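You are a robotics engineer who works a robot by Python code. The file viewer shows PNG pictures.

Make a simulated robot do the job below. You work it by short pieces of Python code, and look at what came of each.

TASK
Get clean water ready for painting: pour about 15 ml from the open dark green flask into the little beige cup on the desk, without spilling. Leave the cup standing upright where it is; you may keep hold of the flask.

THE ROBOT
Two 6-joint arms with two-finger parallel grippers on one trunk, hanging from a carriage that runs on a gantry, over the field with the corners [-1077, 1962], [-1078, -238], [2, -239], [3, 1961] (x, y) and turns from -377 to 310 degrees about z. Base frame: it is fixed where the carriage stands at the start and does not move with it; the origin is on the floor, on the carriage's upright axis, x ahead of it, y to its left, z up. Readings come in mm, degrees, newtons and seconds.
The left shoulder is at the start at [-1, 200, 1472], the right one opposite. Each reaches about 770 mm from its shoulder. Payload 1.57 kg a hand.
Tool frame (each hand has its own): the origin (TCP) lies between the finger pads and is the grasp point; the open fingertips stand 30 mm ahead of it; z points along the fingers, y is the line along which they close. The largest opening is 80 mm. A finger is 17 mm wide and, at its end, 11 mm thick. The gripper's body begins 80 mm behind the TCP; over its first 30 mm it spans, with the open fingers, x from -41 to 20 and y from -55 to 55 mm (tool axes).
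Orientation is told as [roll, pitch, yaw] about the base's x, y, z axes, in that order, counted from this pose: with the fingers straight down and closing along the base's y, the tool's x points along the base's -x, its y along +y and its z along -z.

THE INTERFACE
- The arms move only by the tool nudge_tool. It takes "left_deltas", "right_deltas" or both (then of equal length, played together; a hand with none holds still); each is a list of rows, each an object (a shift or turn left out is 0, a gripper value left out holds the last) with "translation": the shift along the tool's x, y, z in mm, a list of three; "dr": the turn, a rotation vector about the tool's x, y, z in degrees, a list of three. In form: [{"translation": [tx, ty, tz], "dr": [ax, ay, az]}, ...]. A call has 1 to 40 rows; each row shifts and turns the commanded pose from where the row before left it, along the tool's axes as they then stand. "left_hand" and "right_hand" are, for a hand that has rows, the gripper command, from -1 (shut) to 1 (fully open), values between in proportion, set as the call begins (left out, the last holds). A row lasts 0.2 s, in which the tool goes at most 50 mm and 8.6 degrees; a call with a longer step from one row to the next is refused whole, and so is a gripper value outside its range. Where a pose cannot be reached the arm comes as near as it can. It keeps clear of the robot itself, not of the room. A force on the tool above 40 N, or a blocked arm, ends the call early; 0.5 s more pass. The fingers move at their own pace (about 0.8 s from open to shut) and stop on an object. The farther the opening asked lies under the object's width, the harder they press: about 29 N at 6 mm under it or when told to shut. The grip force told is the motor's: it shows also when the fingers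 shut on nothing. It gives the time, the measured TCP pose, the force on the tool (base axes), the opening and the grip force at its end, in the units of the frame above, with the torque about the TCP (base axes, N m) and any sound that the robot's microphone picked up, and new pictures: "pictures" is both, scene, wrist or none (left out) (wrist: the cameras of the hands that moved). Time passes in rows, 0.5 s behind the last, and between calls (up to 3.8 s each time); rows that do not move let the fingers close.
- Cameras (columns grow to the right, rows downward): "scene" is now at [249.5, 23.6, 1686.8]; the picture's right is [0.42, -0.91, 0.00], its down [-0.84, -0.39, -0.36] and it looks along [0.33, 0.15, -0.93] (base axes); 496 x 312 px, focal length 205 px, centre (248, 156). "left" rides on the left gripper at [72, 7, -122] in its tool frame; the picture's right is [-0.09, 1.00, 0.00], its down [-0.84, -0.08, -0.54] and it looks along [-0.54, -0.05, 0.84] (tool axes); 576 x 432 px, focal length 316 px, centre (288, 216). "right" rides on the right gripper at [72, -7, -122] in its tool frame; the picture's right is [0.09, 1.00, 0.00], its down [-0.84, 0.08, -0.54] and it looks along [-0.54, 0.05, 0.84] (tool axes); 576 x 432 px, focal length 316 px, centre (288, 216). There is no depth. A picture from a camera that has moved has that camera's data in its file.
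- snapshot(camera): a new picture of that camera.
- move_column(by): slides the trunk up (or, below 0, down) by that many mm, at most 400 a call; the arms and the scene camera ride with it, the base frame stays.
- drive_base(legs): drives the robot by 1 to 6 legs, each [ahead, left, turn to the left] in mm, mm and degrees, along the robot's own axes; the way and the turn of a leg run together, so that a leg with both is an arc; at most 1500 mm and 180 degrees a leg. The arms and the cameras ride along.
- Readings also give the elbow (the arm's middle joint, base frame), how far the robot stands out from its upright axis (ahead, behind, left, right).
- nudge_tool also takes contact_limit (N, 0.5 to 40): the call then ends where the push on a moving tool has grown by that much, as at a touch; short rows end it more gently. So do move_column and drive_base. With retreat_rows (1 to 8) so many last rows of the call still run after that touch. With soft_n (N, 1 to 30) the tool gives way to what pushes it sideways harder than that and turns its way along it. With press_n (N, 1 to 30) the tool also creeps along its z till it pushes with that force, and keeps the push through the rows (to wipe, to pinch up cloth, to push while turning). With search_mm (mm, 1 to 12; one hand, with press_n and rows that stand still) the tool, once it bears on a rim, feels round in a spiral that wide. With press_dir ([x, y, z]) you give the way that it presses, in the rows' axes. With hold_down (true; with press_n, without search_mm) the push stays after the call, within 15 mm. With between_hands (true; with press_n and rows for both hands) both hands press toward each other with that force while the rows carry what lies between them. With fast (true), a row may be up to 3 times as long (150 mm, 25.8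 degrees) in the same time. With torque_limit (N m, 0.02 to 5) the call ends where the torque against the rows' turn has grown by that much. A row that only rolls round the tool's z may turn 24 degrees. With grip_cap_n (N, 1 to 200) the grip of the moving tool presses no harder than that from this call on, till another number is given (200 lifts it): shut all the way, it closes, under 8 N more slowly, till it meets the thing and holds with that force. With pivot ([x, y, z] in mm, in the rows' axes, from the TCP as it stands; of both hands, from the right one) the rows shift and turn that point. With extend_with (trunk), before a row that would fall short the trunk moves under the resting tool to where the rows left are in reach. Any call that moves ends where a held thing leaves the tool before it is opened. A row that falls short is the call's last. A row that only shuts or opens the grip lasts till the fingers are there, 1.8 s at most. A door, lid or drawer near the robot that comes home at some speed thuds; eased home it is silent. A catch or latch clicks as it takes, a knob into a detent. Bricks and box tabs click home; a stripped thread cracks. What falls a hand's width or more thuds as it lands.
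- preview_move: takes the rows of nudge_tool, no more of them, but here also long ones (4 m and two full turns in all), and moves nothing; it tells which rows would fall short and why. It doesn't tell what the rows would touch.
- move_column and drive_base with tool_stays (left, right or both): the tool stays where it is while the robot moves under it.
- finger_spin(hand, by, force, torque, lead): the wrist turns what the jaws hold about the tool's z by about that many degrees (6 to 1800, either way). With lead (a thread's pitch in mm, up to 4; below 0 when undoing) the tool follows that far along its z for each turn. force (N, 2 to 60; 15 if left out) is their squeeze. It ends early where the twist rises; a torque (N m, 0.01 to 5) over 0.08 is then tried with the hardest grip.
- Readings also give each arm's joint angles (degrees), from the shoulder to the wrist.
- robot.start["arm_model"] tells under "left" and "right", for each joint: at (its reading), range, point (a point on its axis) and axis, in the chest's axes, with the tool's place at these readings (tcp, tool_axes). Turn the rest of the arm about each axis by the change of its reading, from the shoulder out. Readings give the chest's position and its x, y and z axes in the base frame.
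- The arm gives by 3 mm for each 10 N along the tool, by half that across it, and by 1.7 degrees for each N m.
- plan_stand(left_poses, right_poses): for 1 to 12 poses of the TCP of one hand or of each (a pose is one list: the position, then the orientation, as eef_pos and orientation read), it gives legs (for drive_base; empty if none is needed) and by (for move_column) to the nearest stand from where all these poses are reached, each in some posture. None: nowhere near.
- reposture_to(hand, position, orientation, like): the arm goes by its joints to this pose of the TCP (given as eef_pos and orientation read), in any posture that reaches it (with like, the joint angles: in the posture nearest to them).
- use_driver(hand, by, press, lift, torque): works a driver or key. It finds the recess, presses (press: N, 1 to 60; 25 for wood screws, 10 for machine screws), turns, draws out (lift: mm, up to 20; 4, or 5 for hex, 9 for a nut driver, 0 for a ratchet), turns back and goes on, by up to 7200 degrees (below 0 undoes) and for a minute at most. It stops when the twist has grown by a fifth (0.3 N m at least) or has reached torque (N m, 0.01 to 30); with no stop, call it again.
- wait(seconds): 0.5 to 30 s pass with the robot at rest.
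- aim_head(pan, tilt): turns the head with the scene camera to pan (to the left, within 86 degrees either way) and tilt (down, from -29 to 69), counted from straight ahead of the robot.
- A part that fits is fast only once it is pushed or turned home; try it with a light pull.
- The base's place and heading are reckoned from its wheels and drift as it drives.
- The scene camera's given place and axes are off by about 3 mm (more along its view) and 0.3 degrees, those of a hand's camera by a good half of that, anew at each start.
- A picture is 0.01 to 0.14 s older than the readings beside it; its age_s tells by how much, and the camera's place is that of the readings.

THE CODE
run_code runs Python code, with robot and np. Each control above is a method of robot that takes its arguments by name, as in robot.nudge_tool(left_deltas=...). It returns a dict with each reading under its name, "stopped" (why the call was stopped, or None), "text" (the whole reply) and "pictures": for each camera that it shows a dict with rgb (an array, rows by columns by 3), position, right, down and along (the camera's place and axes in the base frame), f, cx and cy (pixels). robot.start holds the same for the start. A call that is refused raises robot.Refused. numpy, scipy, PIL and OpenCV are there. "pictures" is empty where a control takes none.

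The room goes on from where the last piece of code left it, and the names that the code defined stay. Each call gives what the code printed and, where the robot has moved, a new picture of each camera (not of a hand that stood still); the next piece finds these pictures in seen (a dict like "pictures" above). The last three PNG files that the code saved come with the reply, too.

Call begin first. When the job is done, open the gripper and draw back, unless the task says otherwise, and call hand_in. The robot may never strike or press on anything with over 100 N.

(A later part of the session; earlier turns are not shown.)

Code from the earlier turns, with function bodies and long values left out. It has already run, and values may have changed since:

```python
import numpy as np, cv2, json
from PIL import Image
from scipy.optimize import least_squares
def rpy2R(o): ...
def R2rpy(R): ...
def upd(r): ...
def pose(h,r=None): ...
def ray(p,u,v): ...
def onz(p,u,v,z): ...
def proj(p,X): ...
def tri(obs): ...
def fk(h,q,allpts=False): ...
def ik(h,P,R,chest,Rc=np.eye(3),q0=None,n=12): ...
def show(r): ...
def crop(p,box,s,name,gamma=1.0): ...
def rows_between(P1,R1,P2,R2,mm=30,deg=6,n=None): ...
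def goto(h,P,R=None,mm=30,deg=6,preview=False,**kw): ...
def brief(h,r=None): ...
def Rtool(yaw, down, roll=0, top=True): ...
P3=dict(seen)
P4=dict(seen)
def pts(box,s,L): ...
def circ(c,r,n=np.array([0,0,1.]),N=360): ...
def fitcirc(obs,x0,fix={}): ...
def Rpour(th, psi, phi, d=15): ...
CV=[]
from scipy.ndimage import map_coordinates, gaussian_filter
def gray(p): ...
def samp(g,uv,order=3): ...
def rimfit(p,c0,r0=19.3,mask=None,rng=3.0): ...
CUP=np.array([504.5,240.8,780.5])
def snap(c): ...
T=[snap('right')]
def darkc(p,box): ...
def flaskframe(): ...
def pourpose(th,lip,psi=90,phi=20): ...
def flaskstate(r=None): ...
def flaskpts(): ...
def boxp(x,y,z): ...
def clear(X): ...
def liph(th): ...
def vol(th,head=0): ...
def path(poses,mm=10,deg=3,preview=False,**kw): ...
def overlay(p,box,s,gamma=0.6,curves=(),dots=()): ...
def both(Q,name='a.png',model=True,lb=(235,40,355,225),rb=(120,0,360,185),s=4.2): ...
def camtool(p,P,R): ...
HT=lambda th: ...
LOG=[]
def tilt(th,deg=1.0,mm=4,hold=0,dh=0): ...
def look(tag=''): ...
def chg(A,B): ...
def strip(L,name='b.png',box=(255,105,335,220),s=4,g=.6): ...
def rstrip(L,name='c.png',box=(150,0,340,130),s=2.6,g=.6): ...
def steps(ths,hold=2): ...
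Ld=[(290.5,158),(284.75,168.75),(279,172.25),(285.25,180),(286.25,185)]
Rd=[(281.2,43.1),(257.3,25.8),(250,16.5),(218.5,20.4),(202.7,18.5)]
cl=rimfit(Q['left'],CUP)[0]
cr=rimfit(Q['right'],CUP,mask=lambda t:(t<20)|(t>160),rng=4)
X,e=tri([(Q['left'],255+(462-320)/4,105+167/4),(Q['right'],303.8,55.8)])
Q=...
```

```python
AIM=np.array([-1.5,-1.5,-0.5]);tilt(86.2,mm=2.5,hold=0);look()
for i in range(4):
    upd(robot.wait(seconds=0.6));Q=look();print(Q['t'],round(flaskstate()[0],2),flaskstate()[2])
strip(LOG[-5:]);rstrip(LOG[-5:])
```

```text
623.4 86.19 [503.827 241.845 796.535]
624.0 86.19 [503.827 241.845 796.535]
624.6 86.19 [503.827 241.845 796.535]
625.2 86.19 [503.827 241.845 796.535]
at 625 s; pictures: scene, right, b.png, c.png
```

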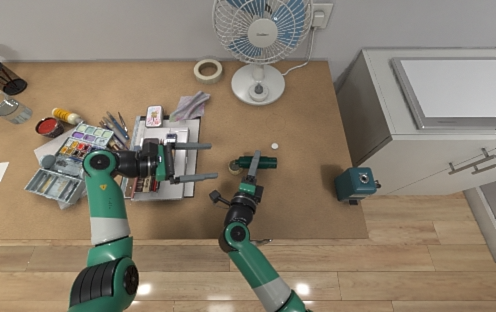

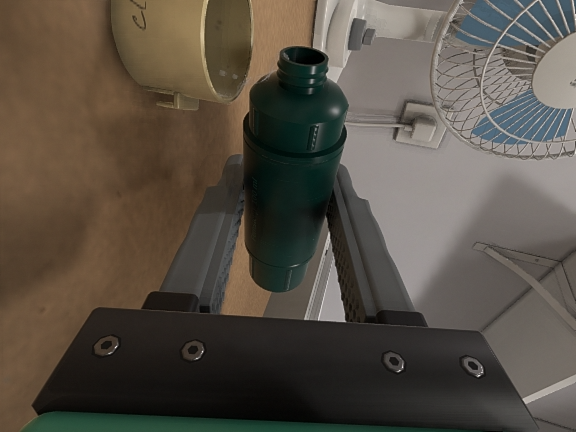

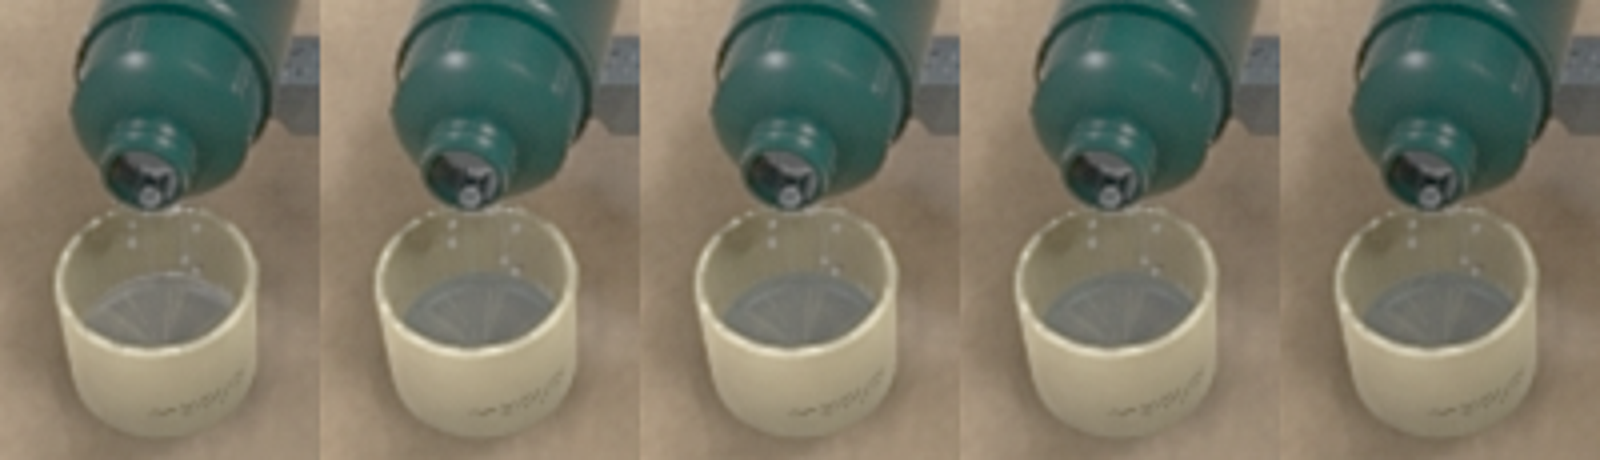

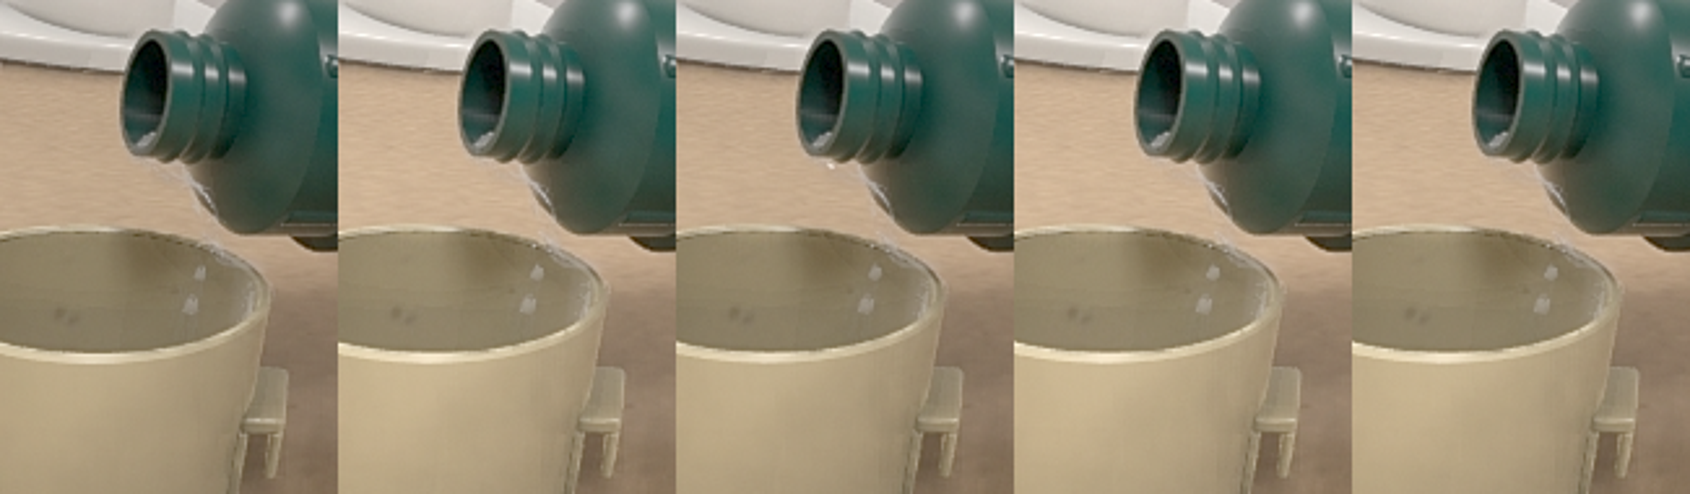

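```python
def levelprof(p,c=None,half=35,dmax=28):
    if c is None: c=rimfit(p,CUP)[0]
    d0=c-p['position'];a0=np.arctan2(d0[1],d0[0])
    t=a0+np.radians(np.linspace(-half,half,29)); dep=np.arange(0,dmax,.25)
    r=np.interp(dep,[0,24.6],[18.7,18.15])
    X=c+np.stack([np.cos(t)[None]*r[:,None],np.sin(t)[None]*r[:,None],-dep[:,None]+0*t[None]],2)
    uv=proj(p,X.reshape(-1,3)).reshape(len(dep),len(t),2)
    I=np.stack([samp(p['rgb'][...,k].astype(float),uv,1) for k in range(3)],2)
    return dep,I
def level(p,c=None,verbose=False):
    dep,I=levelprof(p,c); b=np.median(I[...,2]/I[...,1],1)
    if verbose: print(np.c_[dep,b,np.median(I[...,1],1)][8::4].round(2).T)
    lo=np.median(b[(dep>3)&(dep<7)]); hi=np.percentile(b[dep>7],92); k=np.where((b>(lo+hi)/2)&(dep>5))[0][0]
    return dep[k],round(lo,2),round(hi,2)
def ml(d): return 1.3+np.pi*((18.15+np.interp(d,[0,24.6],[18.7,18.15]))/2)**2*(24.6-d)/1000
cfix=np.array([503.63,239.85,780.5])
for q in (LOG[2],LOG[10],LOG[-3],LOG[-2],LOG[-1]):
    l=level(q['left'],cfix);print(q['th'],l,round(ml(l[0]),1))
level(LOG[-1]['left'],cfix,True)
crop(LOG[-1]['right'],(90,0,290,170),6,'a.png',0.55)
crop(LOG[-1]['left'],(240,110,360,230),8,'b.png',0.6)
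for d,dh in ((0,0),(3,0),(3,1.5),(5,1.5)):
  for th in (86.5,89):
    P,R=pourpose(th,CUP+[-1.5,d,HT(th)+dh],phi=15);print(d,dh,th,clear(P+flaskpts()@R.T))
```

```text
67 (np.float64(25.25), np.float64(0.7), np.float64(0.76)) 0.6
75 (np.float64(25.5), np.float64(0.7), np.float64(0.77)) 0.4
86.2 (np.float64(20.5), np.float64(0.72), np.float64(0.92)) 5.6
86.2 (np.float64(20.25), np.float64(0.72), np.float64(0.92)) 5.8
86.2 (np.float64(20.25), np.float64(0.7), np.float64(0.92)) 5.8
[[ 2.    3.    4.    5.    6.    7.    8.    9.   10.   11.   12.   13.   14.   15.   16.   17.   18.   19.   20.   21.   22.   23.   24.   25.   26.   27.  ]
 [ 0.74  0.73  0.72  0.7   0.7   0.7   0.71  0.72  0.72  0.72  0.73  0.72  0.71  0.71  0.71  0.72  0.73  0.77  0.8   0.84  0.87  0.89  0.91  0.92  0.92  0.91]
 [67.08 63.39 61.62 61.29 60.35 62.48 65.22 65.97 65.43 65.   64.54 64.49 64.73 65.   65.14 64.99 64.92 64.82 64.58 61.32 59.27 58.31 60.09 62.17 62.12 60.46]]
0 0 86.5 (np.float64(28.6), np.float64(4.8))
0 0 89 (np.float64(32.4), np.float64(5.3))
3 0 86.5 (np.float64(28.6), np.float64(3.7))
3 0 89 (np.float64(32.4), np.float64(4.6))
3 1.5 86.5 (np.float64(30.1), np.float64(4.8))
3 1.5 89 (np.float64(33.9), np.float64(5.6))
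5 1.5 86.5 (np.float64(30.1), np.float64(3.8))
5 1.5 89 (np.float64(33.9), np.float64(4.6))
at 625 s; pictures: a.png, b.png
```

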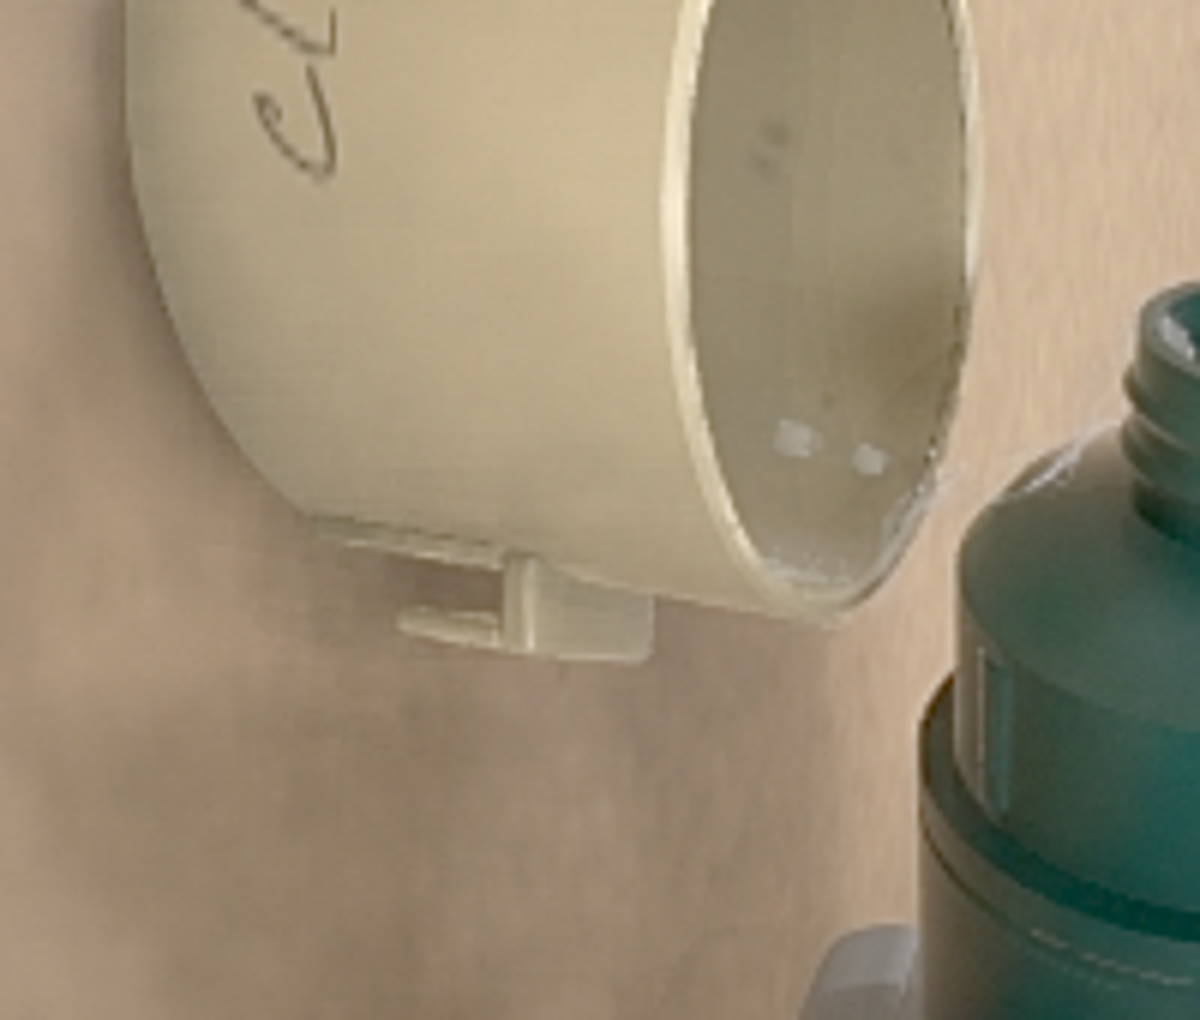

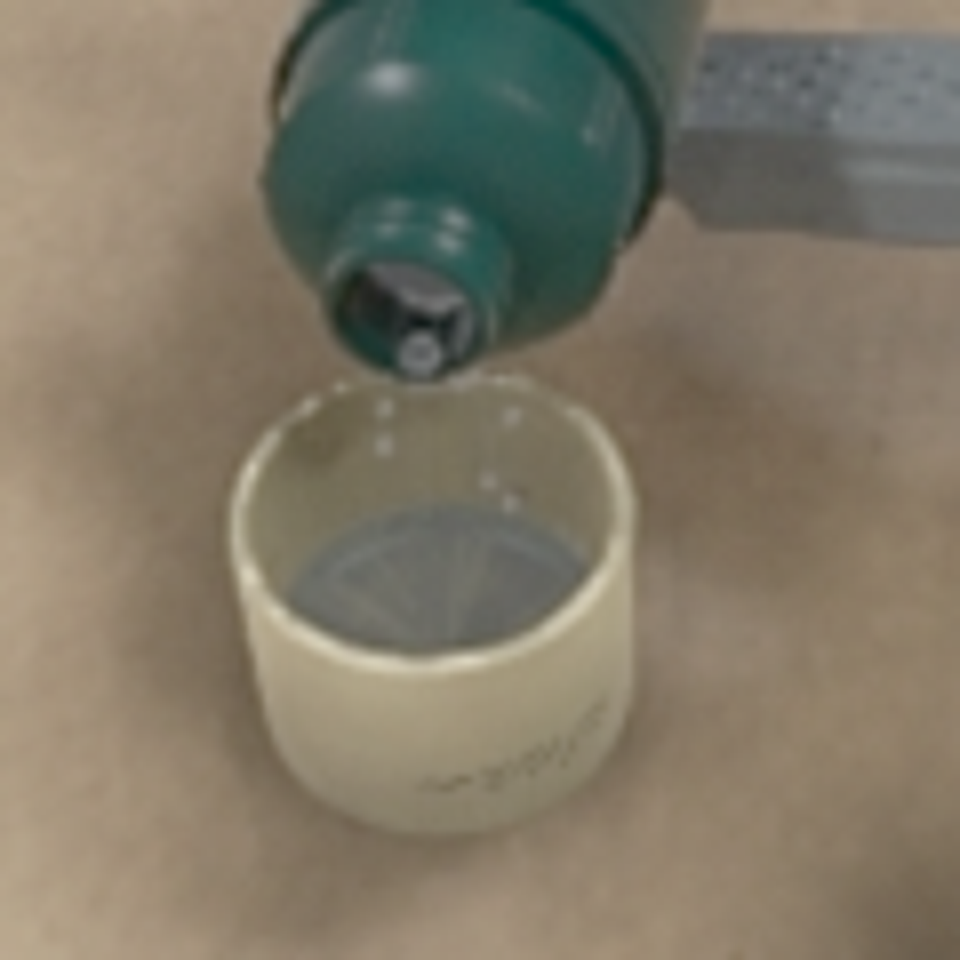

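```python
AIM=np.array([-1.8,2.0,1.0]);tilt(86.2,mm=1.2,hold=2);look()
tilt(87.5,deg=.65,hold=0);Q=look();print(Q['t'],round(flaskstate()[0],2),flaskstate()[2])
for i in range(8):
    upd(robot.wait(seconds=0.5));Q=look()
    try: l=level(Q['left'],cfix);print(Q['t'],l,round(ml(l[0]),1))
    except Exception as e: print(e)
L=[LOG[-9],LOG[-8],LOG[-7],LOG[-5],LOG[-1]]
strip(L);rstrip(L)
```

```text
627.3 87.67 [501.596 244.112 797.35 ]
628.0 (np.float64(19.75), np.float64(0.8), np.float64(0.91)) 6.3
628.6 (np.float64(19.75), np.float64(0.81), np.float64(0.92)) 6.3
629.2 (np.float64(19.75), np.float64(0.79), np.float64(0.91)) 6.3
629.7 (np.float64(19.75), np.float64(0.81), np.float64(0.9)) 6.3
630.2 (np.float64(19.25), np.float64(0.79), np.float64(0.91)) 6.9
630.7 (np.float64(19.25), np.float64(0.79), np.float64(0.91)) 6.9
631.2 (np.float64(19.25), np.float64(0.78), np.float64(0.91)) 6.9
631.7 (np.float64(19.25), np.float64(0.79), np.float64(0.91)) 6.9
at 632 s; pictures: scene, right, b.png, c.png
```

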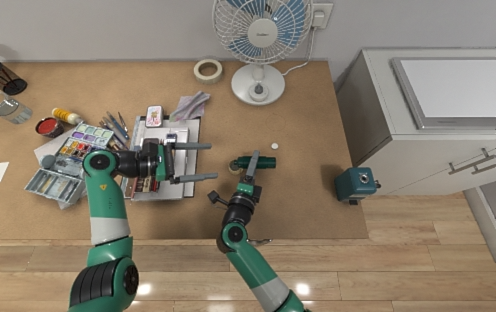

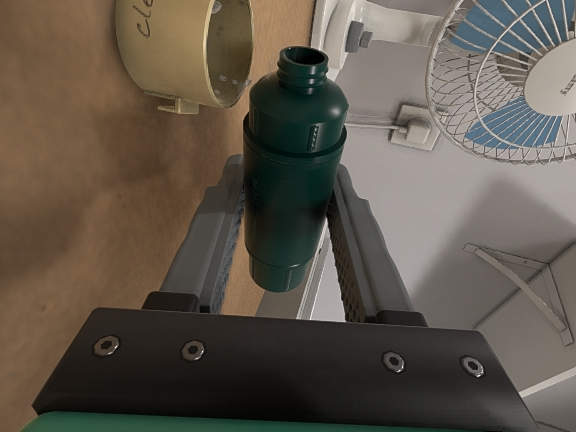

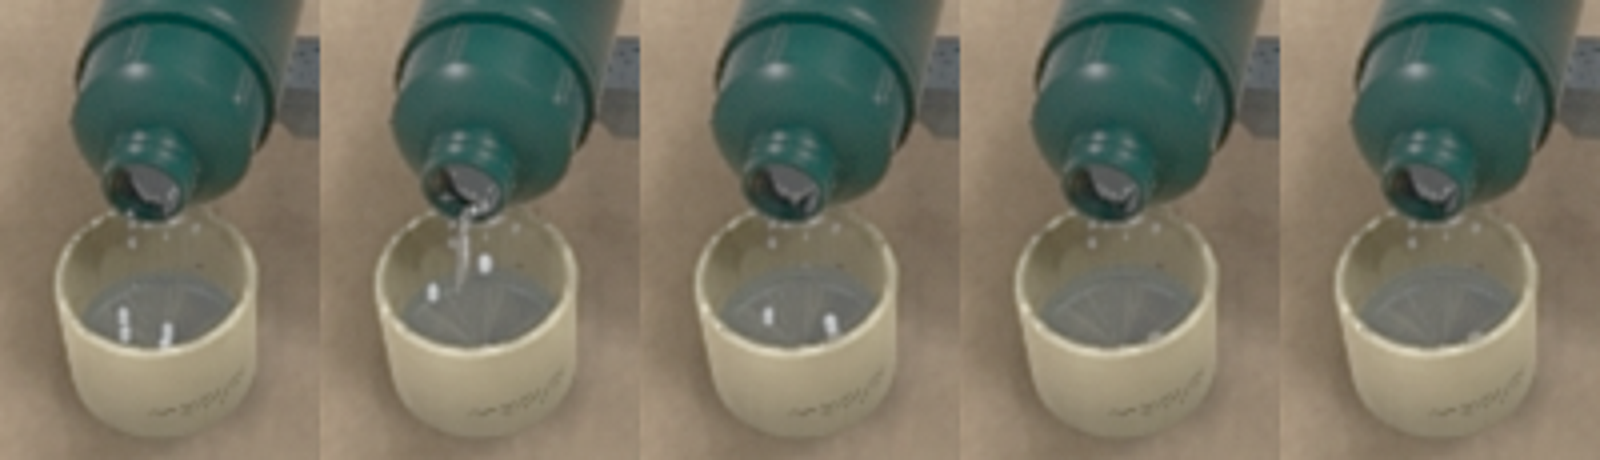

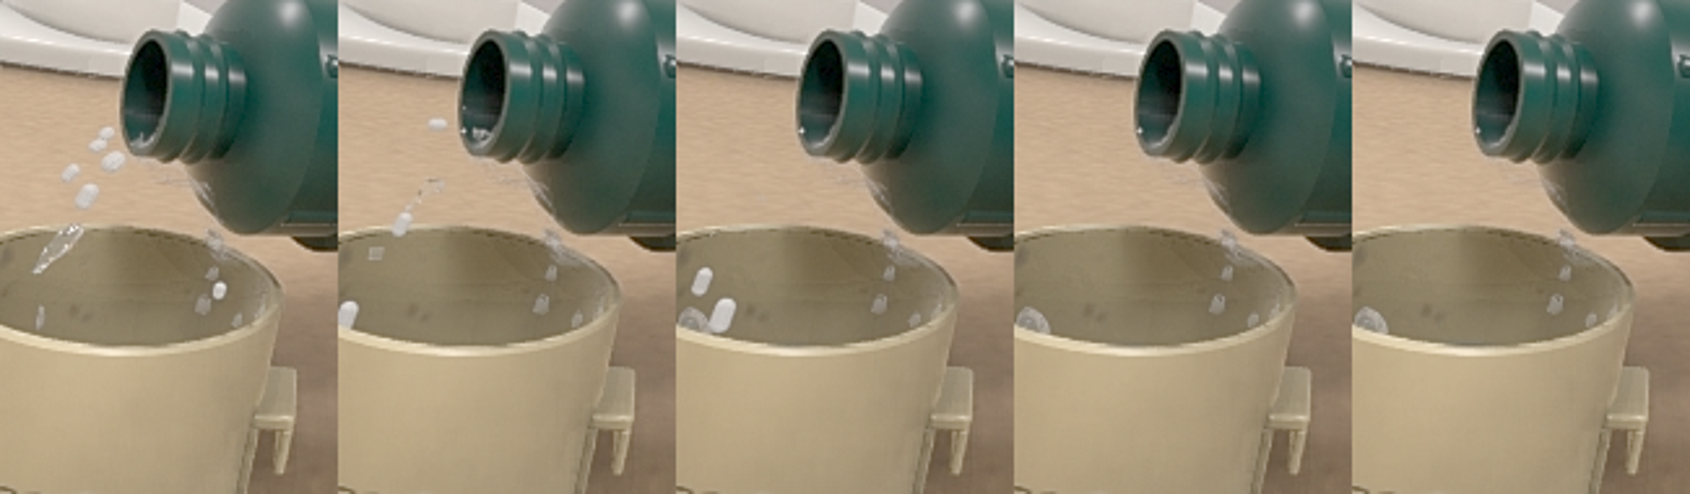

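```python
Q=look()
crop(Q['left'],(235,120,365,250),8,'a.png',0.6)
crop(Q['right'],(90,0,310,140),6,'b.png',0.55)
print(level(Q['left'],cfix,True))
crop(np.hstack([LOG[k]['right']['rgb'][0:120,180:320] for k in (-10,-9,-8)]),(0,0,420,120),4,'c.png',.6)
```

```text
[[ 2.    3.    4.    5.    6.    7.    8.    9.   10.   11.   12.   13.   14.   15.   16.   17.   18.   19.   20.   21.   22.   23.   24.   25.   26.   27.  ]
 [ 0.79  0.77  0.81  0.79  0.74  0.71  0.71  0.71  0.71  0.71  0.7   0.7   0.7   0.71  0.72  0.76  0.8   0.84  0.87  0.88  0.89  0.9   0.91  0.91  0.91  0.91]
 [45.64 47.25 47.59 57.73 61.48 56.56 54.94 59.45 59.   58.8  59.77 60.16 60.36 60.8  61.26 61.44 61.57 59.95 59.8  60.64 59.84 60.28 62.82 63.   61.52 60.75]]
(np.float64(19.5), np.float64(0.79), np.float64(0.91))
at 632 s; pictures: a.png, b.png, c.png
```

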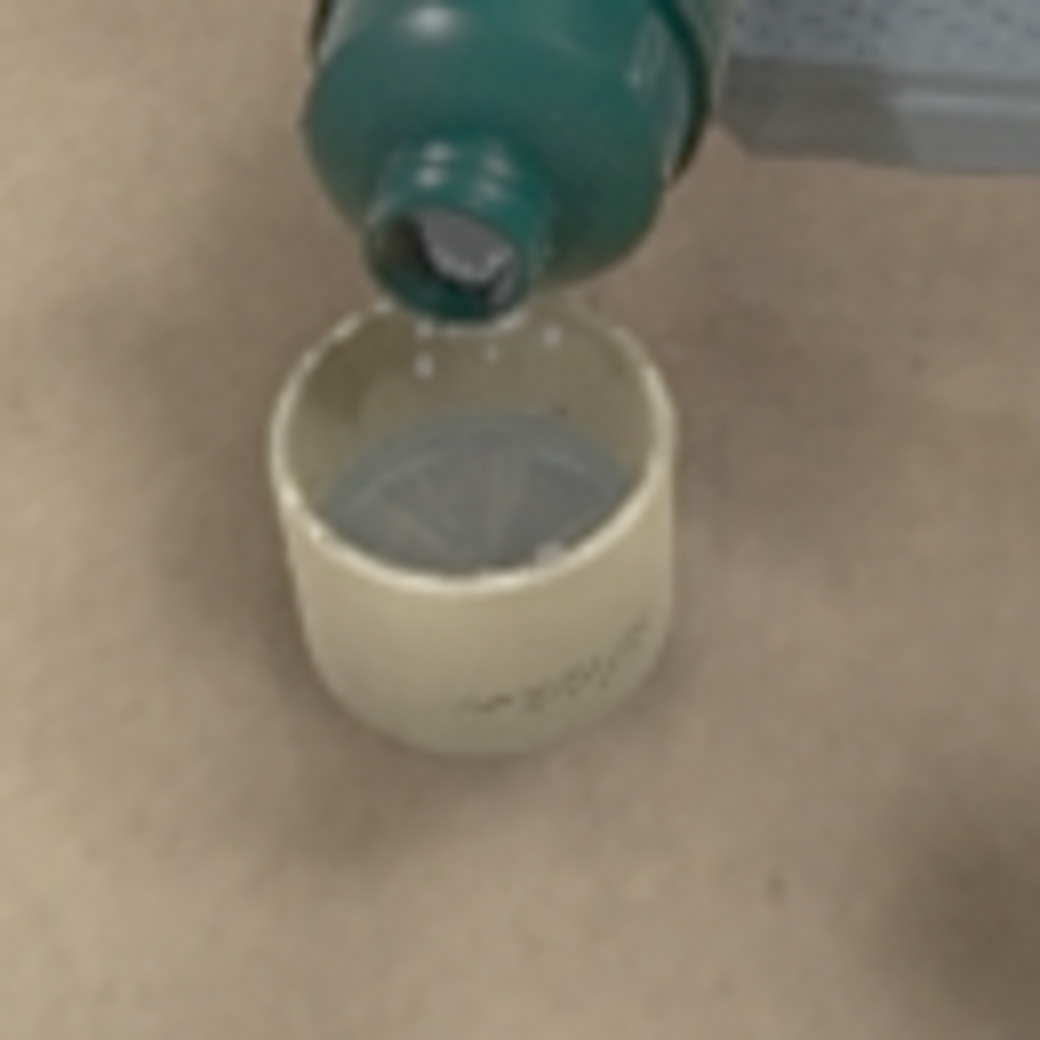

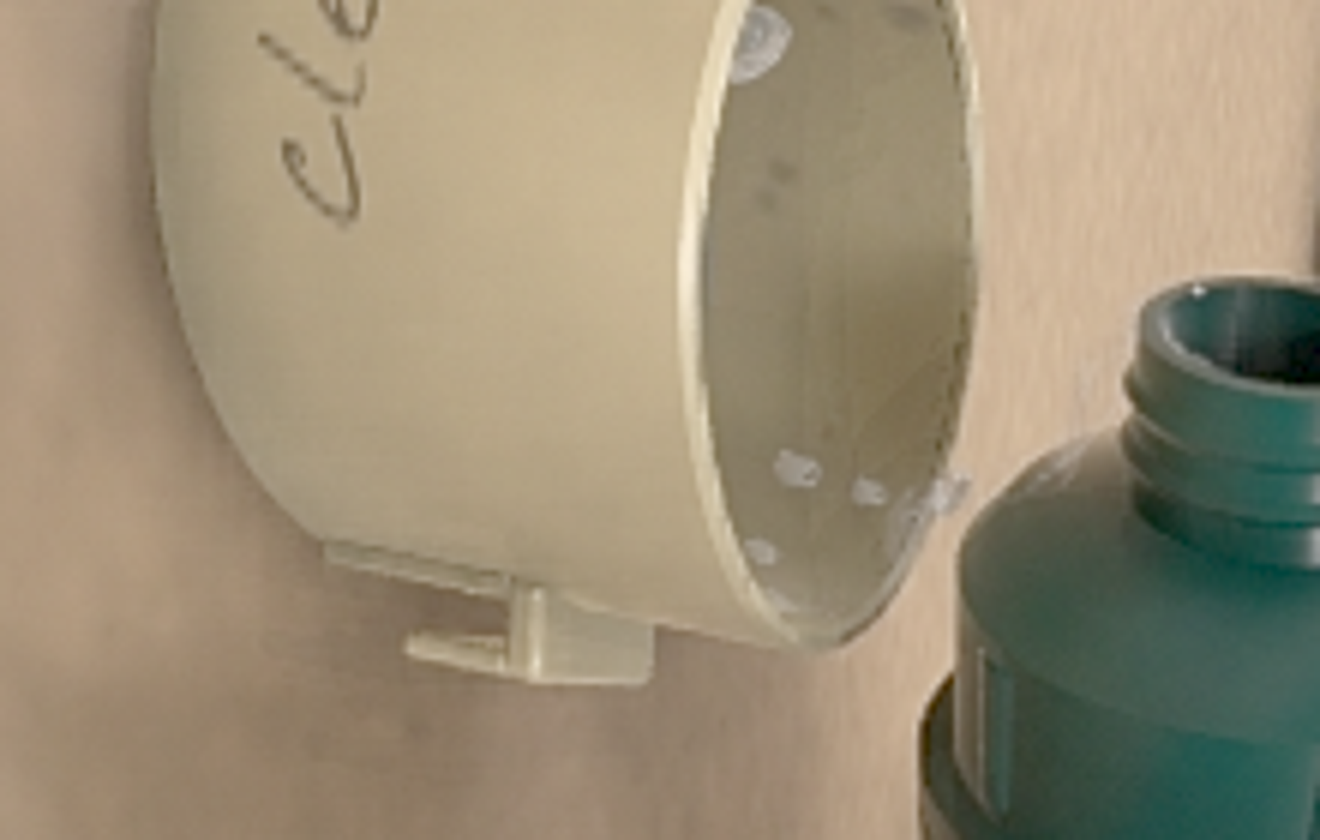

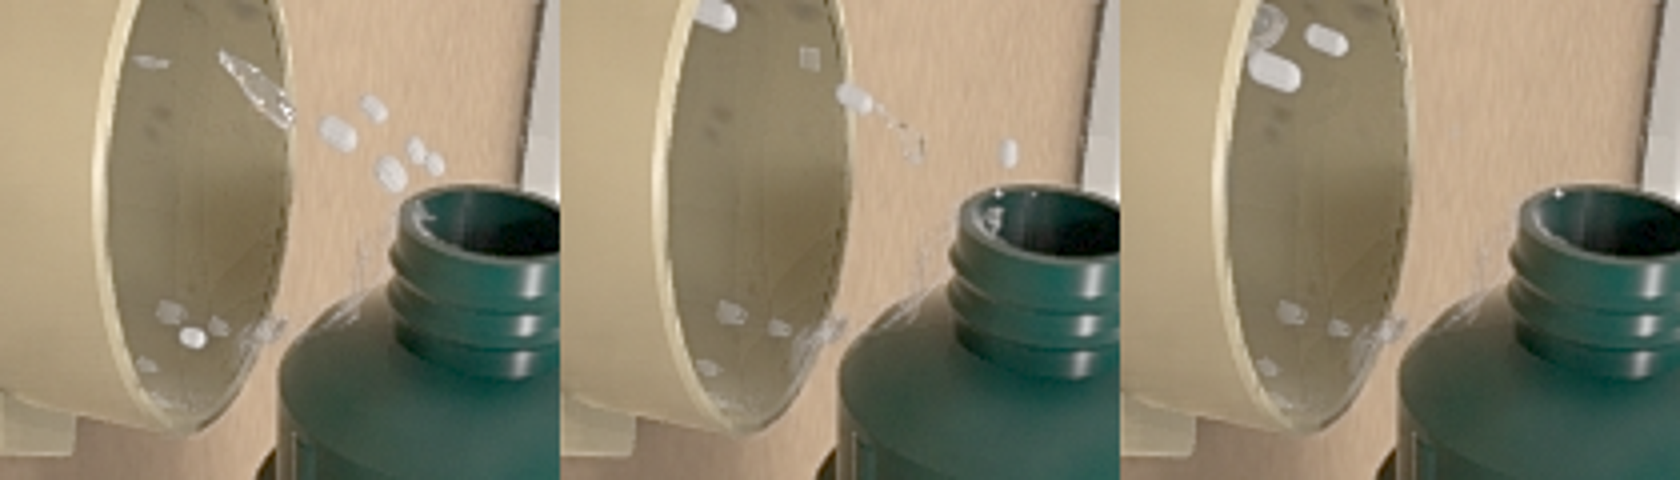

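```python
def level(p,c=None,verbose=False,lo=0.71,hi=0.91):
    dep,I=levelprof(p,c); b=np.median(I[...,2]/I[...,1],1)
    if verbose: print(np.c_[dep,b,np.median(I[...,1],1)][8::4].round(2).T)
    k=np.where((b<(lo+hi)/2)&(dep<22.5))[0][-1]
    return dep[k]+.125
for q in (LOG[-12],LOG[-11],LOG[-1]): print(q['th'],level(q['left'],cfix),round(ml(level(q['left'],cfix)),1))
AIM=np.array([-1.3,-2.0,-1.0]);tilt(87.5,mm=1.0,hold=2);look()
n0=len(LOG)
for th in (87.8,88.1,88.4):
    tilt(th,hold=1);Q=look();l=level(Q['left'],cfix);print(th,Q['t'],round(flaskstate()[0],2),flaskstate()[2],l,round(ml(l),1))
for i in range(4):
    upd(robot.wait(seconds=0.7));Q=look();l=level(Q['left'],cfix);print(Q['t'],l,round(ml(l),1))
L=[LOG[n0],LOG[n0+1],LOG[n0+2],LOG[n0+3],LOG[-1]]
strip(L);rstrip(L)
```

```text
86.2 20.125 6.0
86.2 20.125 6.0
87.5 18.125 8.1
87.8 633.8 87.75 [504.209 240.195 796.262] 17.625 8.6
88.1 634.4 88.16 [503.404 241.245 796.118] 16.625 9.6
88.4 635.0 88.67 [503.399 241.179 795.268] 16.375 9.9
635.9 15.125 11.2
636.7 14.125 12.3
637.5 13.375 13.1
638.4 13.375 13.1
at 638 s; pictures: scene, right, b.png, c.png
```

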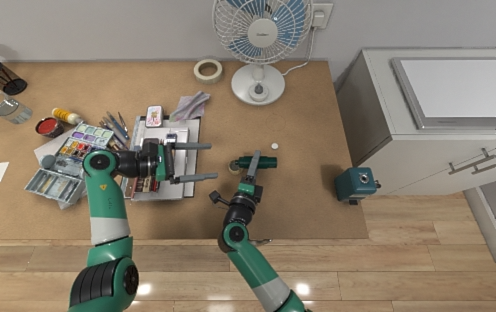

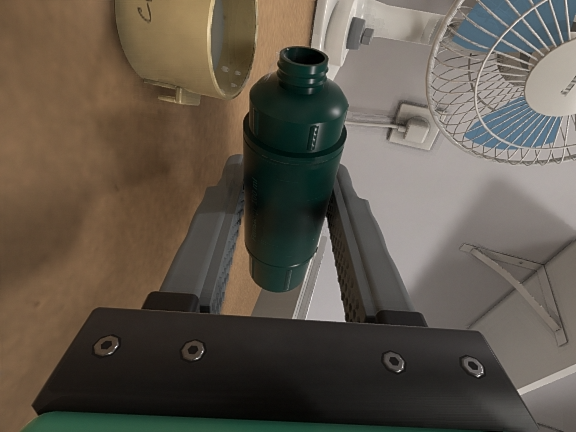

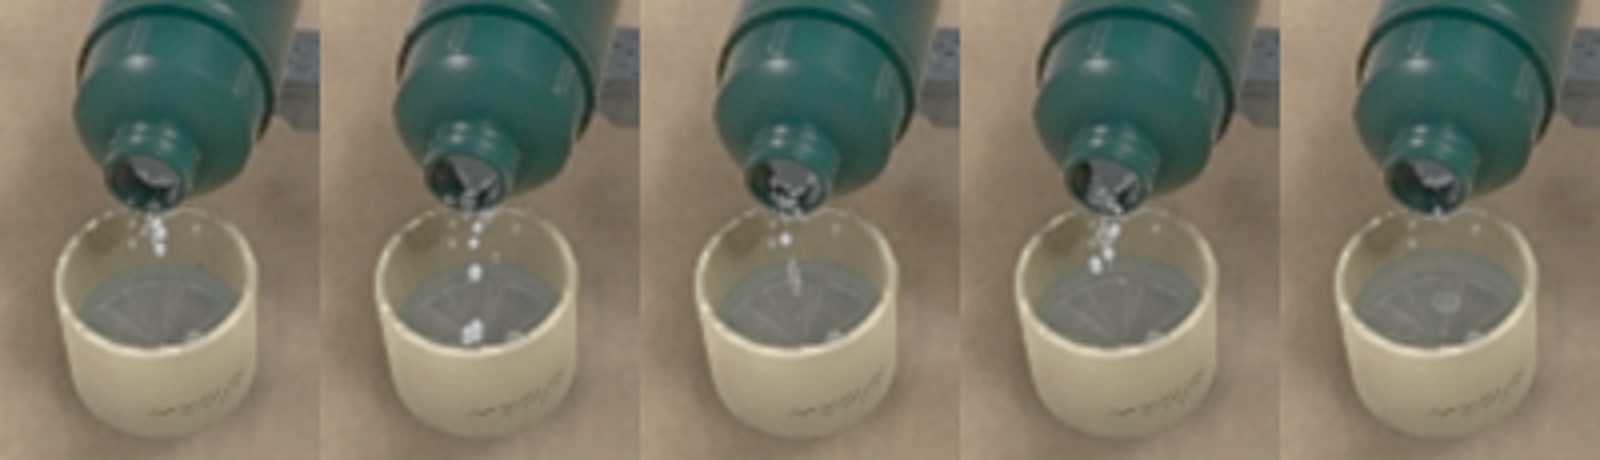

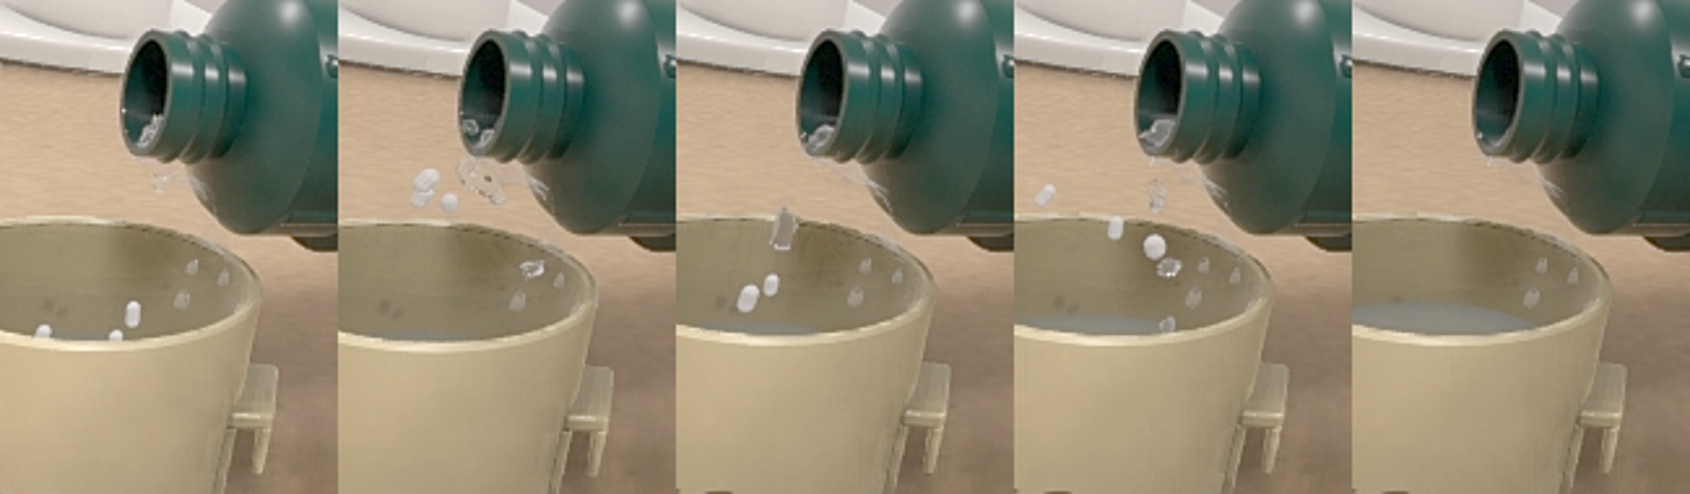

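```python
upd(robot.wait(seconds=1));Q=look();l=level(Q['left'],cfix,True);print(Q['t'],l,round(ml(l),1))
p=Q['right']
cr=rimfit(p,[504.4,242.3,778.5],mask=lambda t:(t<25)|(t>165),rng=4);print(cr[:2],cr[3])
crop(p,(170,0,310,120),8,'a.png',0.55)
crop(Q['left'],(260,145,330,220),13,'b.png',0.6)
```

```text
[[ 2.    3.    4.    5.    6.    7.    8.    9.   10.   11.   12.   13.   14.   15.   16.   17.   18.   19.   20.   21.   22.   23.   24.   25.   26.   27.  ]
 [ 0.75  0.76  0.75  0.73  0.71  0.7   0.71  0.71  0.72  0.74  0.77  0.81  0.84  0.86  0.86  0.86  0.87  0.87  0.88  0.89  0.9   0.91  0.91  0.91  0.91  0.91]
 [61.17 69.89 68.07 64.29 62.34 63.16 66.76 67.66 68.23 68.23 68.3  65.85 65.03 66.34 68.03 68.96 69.9  68.68 66.74 65.31 67.98 68.78 65.89 64.29 63.96 64.84]]
639.4 12.875 13.6
(array([506.109, 240.382, 778.5  ]), np.float64(19.027005161191976)) 0.3195395650812678
at 639 s; pictures: scene, a.png, b.png
```

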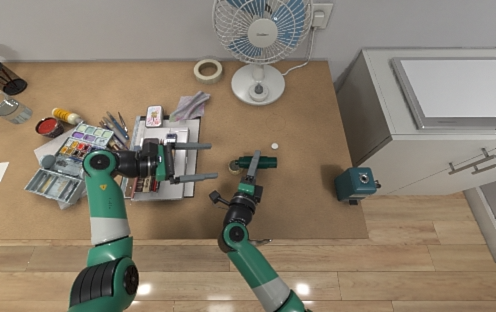

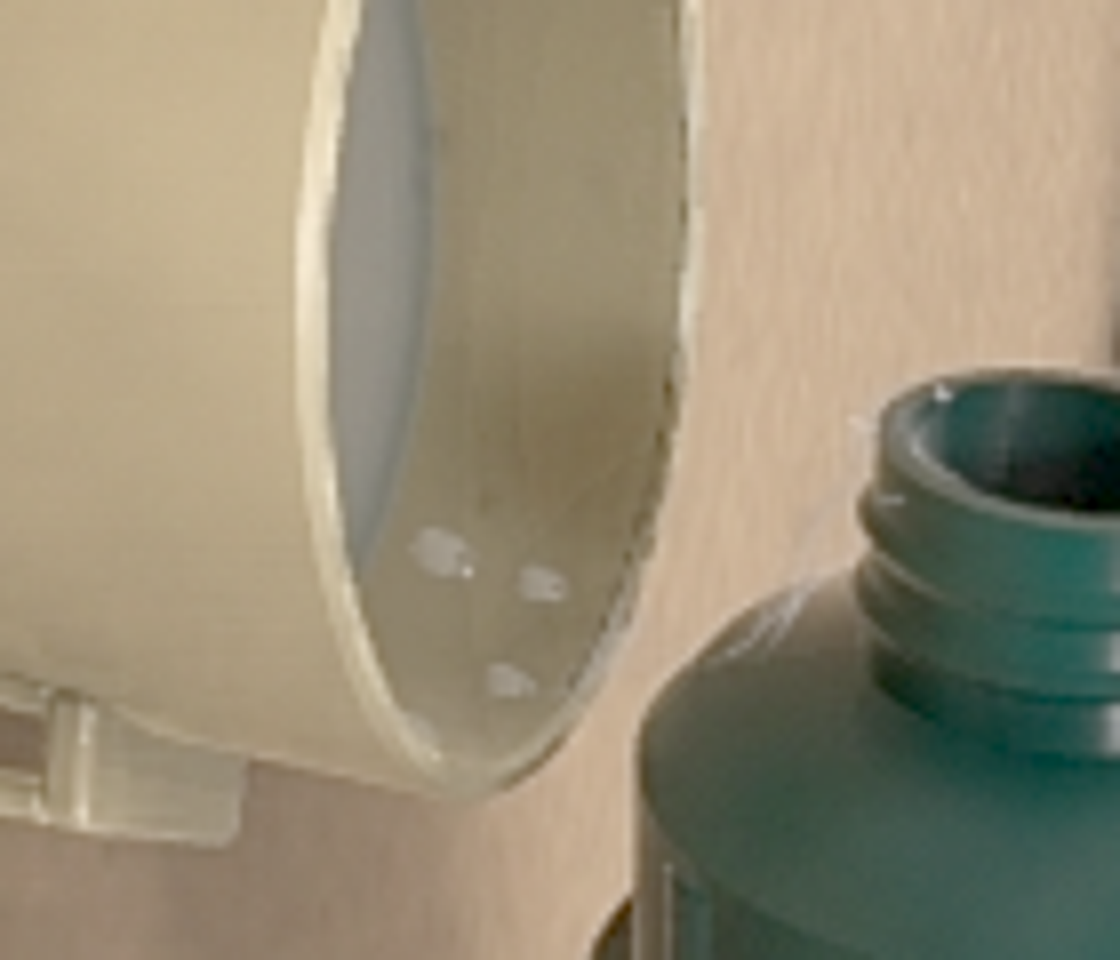

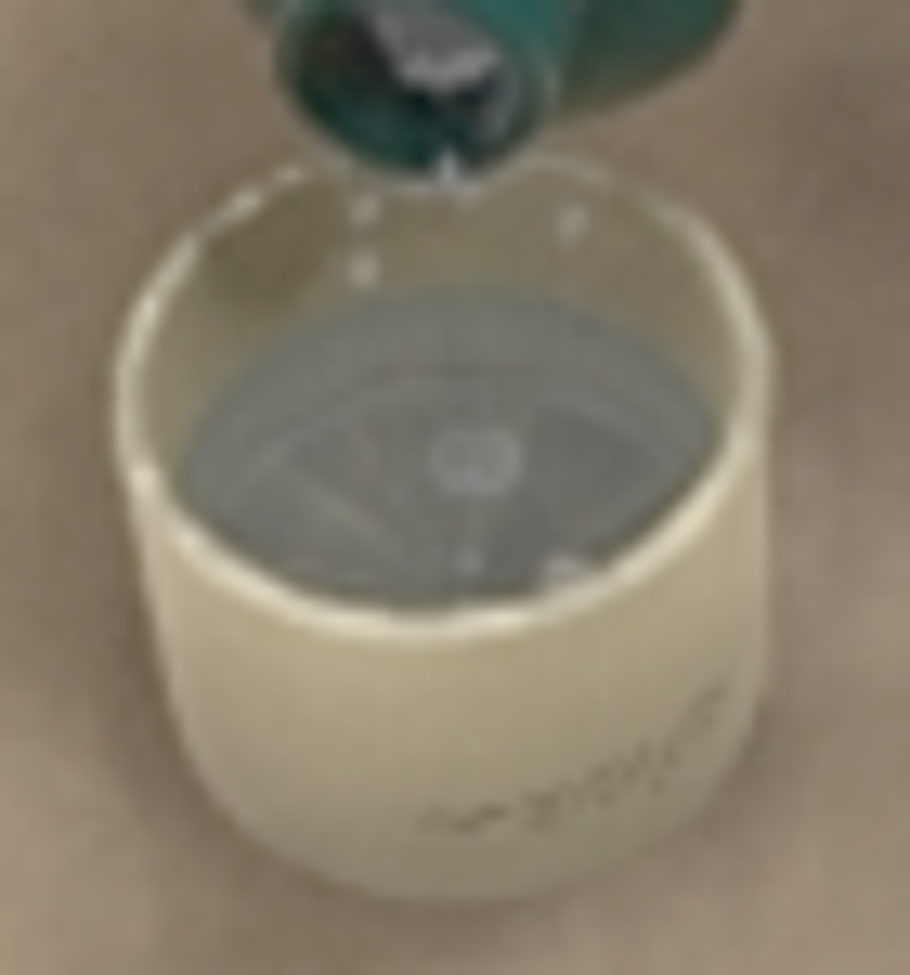

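```python
def lev(p): return level(p,cfix,hi=0.86)
def seat(p):
    t=gray(T[0])[130:175,250:345];g=gray(p)[120:185,240:355]
    f=lambda a:(a-gaussian_filter(a,3)).astype(np.float32)
    m=cv2.matchTemplate(f(g),f(t),cv2.TM_CCOEFF_NORMED);k=np.unravel_index(m.argmax(),m.shape);return k[1]-10,k[0]-10,round(float(m.max()),2)
W1=[]
for s_ in (3,5,10,30,30,30,30,30,30):
    r=upd(robot.wait(seconds=s_));Q=look();l=lev(Q['left']);se=seat(Q['right']);W1.append((s_,r['right_mean force'][2]))
    print(r['t'],r['right_mean force'],l,round(ml(l),1),se,r['right_gripper_force'])
    if ml(l)>15.2 or abs(se[0])+abs(se[1])>2: break
W=np.array(W1);w1=(W[:,0]*W[:,1]).sum()/W[:,0].sum();print(w1,(w1+0.832)/9.81*1000)
# waterline in the right picture
p=LOG[-1]['right']
rp=pts((170,0),8,[(697,100),(688,330),(645,560),(570,730),(470,790),(385,720),(322,500),(313,250),(335,40)])
x,res=fitcirc([(p,rp)],[505,241,779,19.45],fix={3:19.45});print(x,res)
wl=pts((170,0),8,[(424,20),(436,180),(428,330),(405,470),(368,570)])
s=least_squares(lambda y:[np.hypot(*(onz(p,u,v,x[2]-y[0])-x[:3])[:2])-18.4 for u,v in wl],[12]);print(s.x,s.fun,ml(s.x[0]))
crop(p,(170,0,310,120),8,'a.png',0.55)
```

```text
642.4 [-0.23, -0.01, -0.88] 12.375 14.1 (np.int64(0), np.int64(0), 0.48) 28.4
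647.4 [0.02, 0.06, -0.68] 12.375 14.1 (np.int64(0), np.int64(0), 0.47) 28.8
657.4 [-0.02, 0.03, -0.73] 12.625 13.9 (np.int64(0), np.int64(0), 0.48) 29.1
687.4 [0.0, 0.04, -0.72] 12.625 13.9 (np.int64(0), np.int64(0), 0.47) 29.3
717.4 [-0.06, 0.0, -0.69] 12.625 13.9 (np.int64(0), np.int64(0), 0.47) 29.8
747.4 [0.06, 0.06, -0.69] 12.375 14.1 (np.int64(0), np.int64(0), 0.47) 28.9
777.4 [-0.02, -0.01, -0.62] 12.375 14.1 (np.int64(0), np.int64(0), 0.47) 28.7
807.4 [-0.02, -0.01, -0.63] 12.625 13.9 (np.int64(0), np.int64(0), 0.47) 29.3
837.4 [0.02, 0.0, -0.7] 12.625 13.9 (np.int64(0), np.int64(0), 0.46) 28.8
-0.6810101010101011 15.39142701222211
[506.508 241.145 777.953  19.45 ] [ 0.06 -0.18  0.04  0.16 -0.05 -0.02 -0.06 -0.07  0.13]
[12.784] [ 0.241 -0.008 -0.186  0.076 -0.112] 13.706850053196426
at 837 s; pictures: scene, a.png
```

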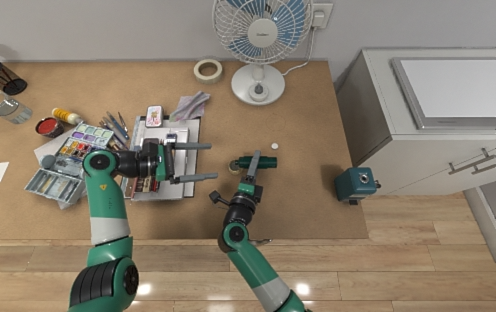

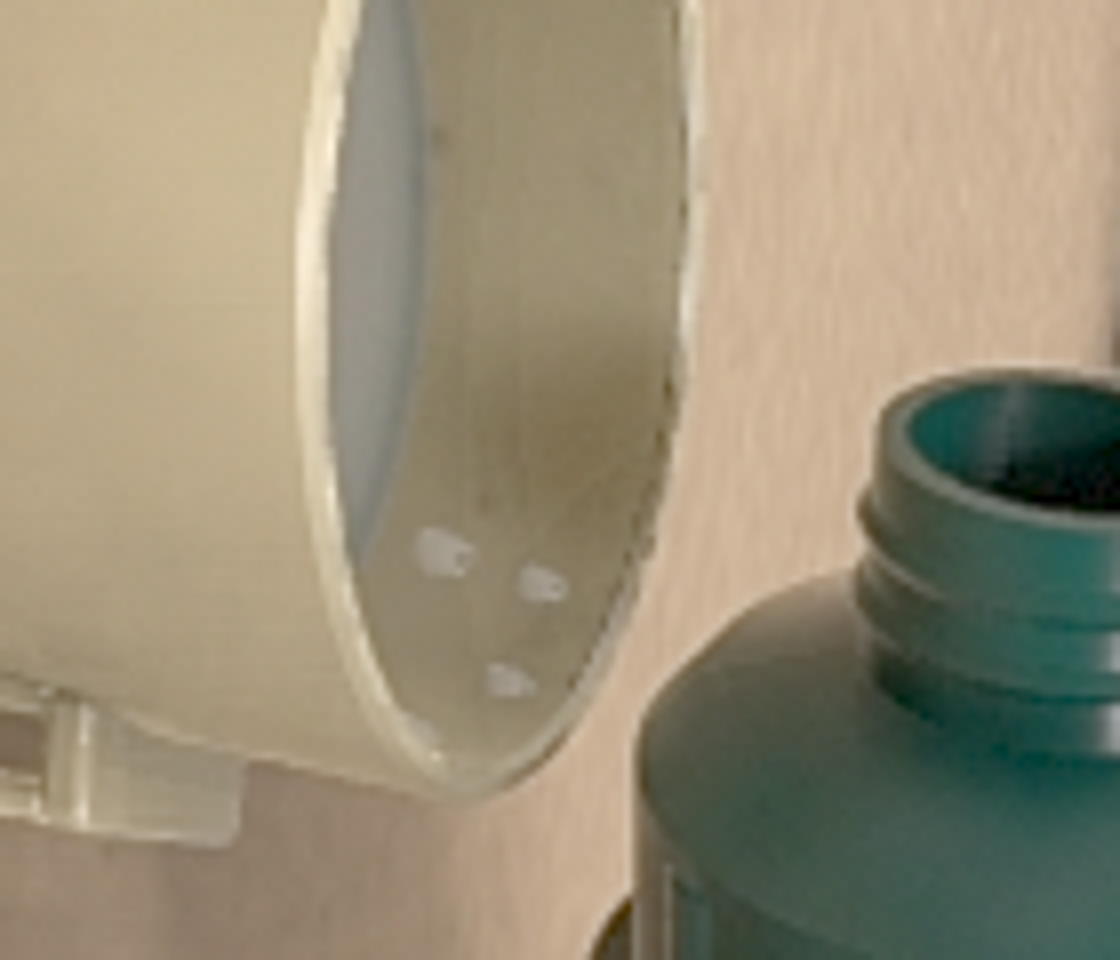

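```python
def polar(p,c,depth,R=19,s=14):
    g=np.arange(-R,R,1/s);X=np.stack(np.meshgrid(g,g,indexing='ij'),2)
    Y=np.concatenate([X+c[:2],np.full(X.shape[:2]+(1,),c[2]-depth)],2)
    uv=proj(p,Y.reshape(-1,3)).reshape(len(g),len(g),2)
    return samp(gray(p),uv,3),X
ps=[P4['left']]+CV+[LOG[0]['right'],P3['right']]
cs=[]
for p in ps:
    z=780.5
    for it in range(3):
        c,r_,U,e=rimfit(p,[504.5,241,z]); z=p['position'][2]-(p['position'][2]-z)*19.45/r_
    cs.append(rimfit(p,[c[0],c[1],z])[0]);print(cs[-1],round(e,2))
def vis(p,c,depth,X):
    Y=np.concatenate([X+c[:2],np.full(X.shape[:2]+(1,),c[2]-depth)],2);o=p['position']
    Z=o+(Y-o)*((c[2]-o[2])/(Y[...,2:]-o[2])); return np.hypot(Z[...,0]-c[0],Z[...,1]-c[1])<17.5
for dpt in np.arange(23,29.1,.5):
    ims=[]
    for p,c in zip(ps[:5],cs[:5]):
        I,X=polar(p,c,dpt,s=4);I=I/gaussian_filter(I,7)-1;ims.append((I,vis(p,c,dpt,X)&(np.hypot(X[...,0],X[...,1])<14.5)))
    sc=[]
    for i in range(5):
        for j in range(i):
            m=ims[i][1]&ims[j][1]
            if m.sum()>800: sc.append(np.corrcoef(ims[i][0][m],ims[j][0][m])[0,1])
    print(dpt,np.round(np.mean(sc),3),np.round(sc,2))
out=[np.clip(polar(p,c,26.5,s=9)[0]*2.4,0,255) for p,c in zip(ps[:5],cs[:5])]
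Image.fromarray(np.hstack(out).astype(np.uint8)).save('a.png')
```

```text
[504.823 241.105 780.165] 0.06
[503.639 240.172 780.463] 0.07
[504.422 239.961 781.236] 0.06
[503.81  240.899 780.731] 0.07
[507.141 242.198 776.641] 0.11
[507.706 244.964 775.628] 0.07
23.0 -0.043 [ 0.11  0.29  0.08 -0.06 -0.08 -0.02 -0.18 -0.2  -0.19 -0.19]
23.5 -0.019 [ 0.14  0.3   0.1  -0.   -0.08  0.06 -0.12 -0.18 -0.15 -0.26]
24.0 0.026 [ 0.18  0.32  0.12  0.05 -0.07  0.14 -0.02 -0.12 -0.08 -0.26]
24.5 0.093 [ 0.23  0.34  0.15  0.11 -0.03  0.2   0.12 -0.02 -0.01 -0.15]
25.0 0.17 [ 0.27  0.36  0.19  0.17  0.04  0.27  0.27  0.11  0.03 -0.01]
25.5 0.232 [0.32 0.38 0.23 0.23 0.12 0.32 0.38 0.18 0.06 0.1 ]
26.0 0.291 [0.37 0.4  0.28 0.28 0.2  0.36 0.49 0.27 0.15 0.11]
26.5 0.353 [0.41 0.42 0.33 0.33 0.26 0.39 0.6  0.42 0.28 0.09]
27.0 0.426 [0.44 0.43 0.37 0.38 0.33 0.43 0.7  0.57 0.43 0.18]
27.5 0.511 [0.47 0.44 0.4  0.41 0.37 0.44 0.78 0.7  0.6 ]
28.0 0.548 [0.48 0.45 0.43 0.42 0.39 0.45 0.82 0.78 0.72]
28.5 0.552 [0.48 0.45 0.44 0.42 0.38 0.45 0.81 0.79 0.76]
29.0 0.527 [0.47 0.45 0.43 0.39 0.36 0.43 0.77 0.74 0.72]
at 837 s; pictures: a.png
```

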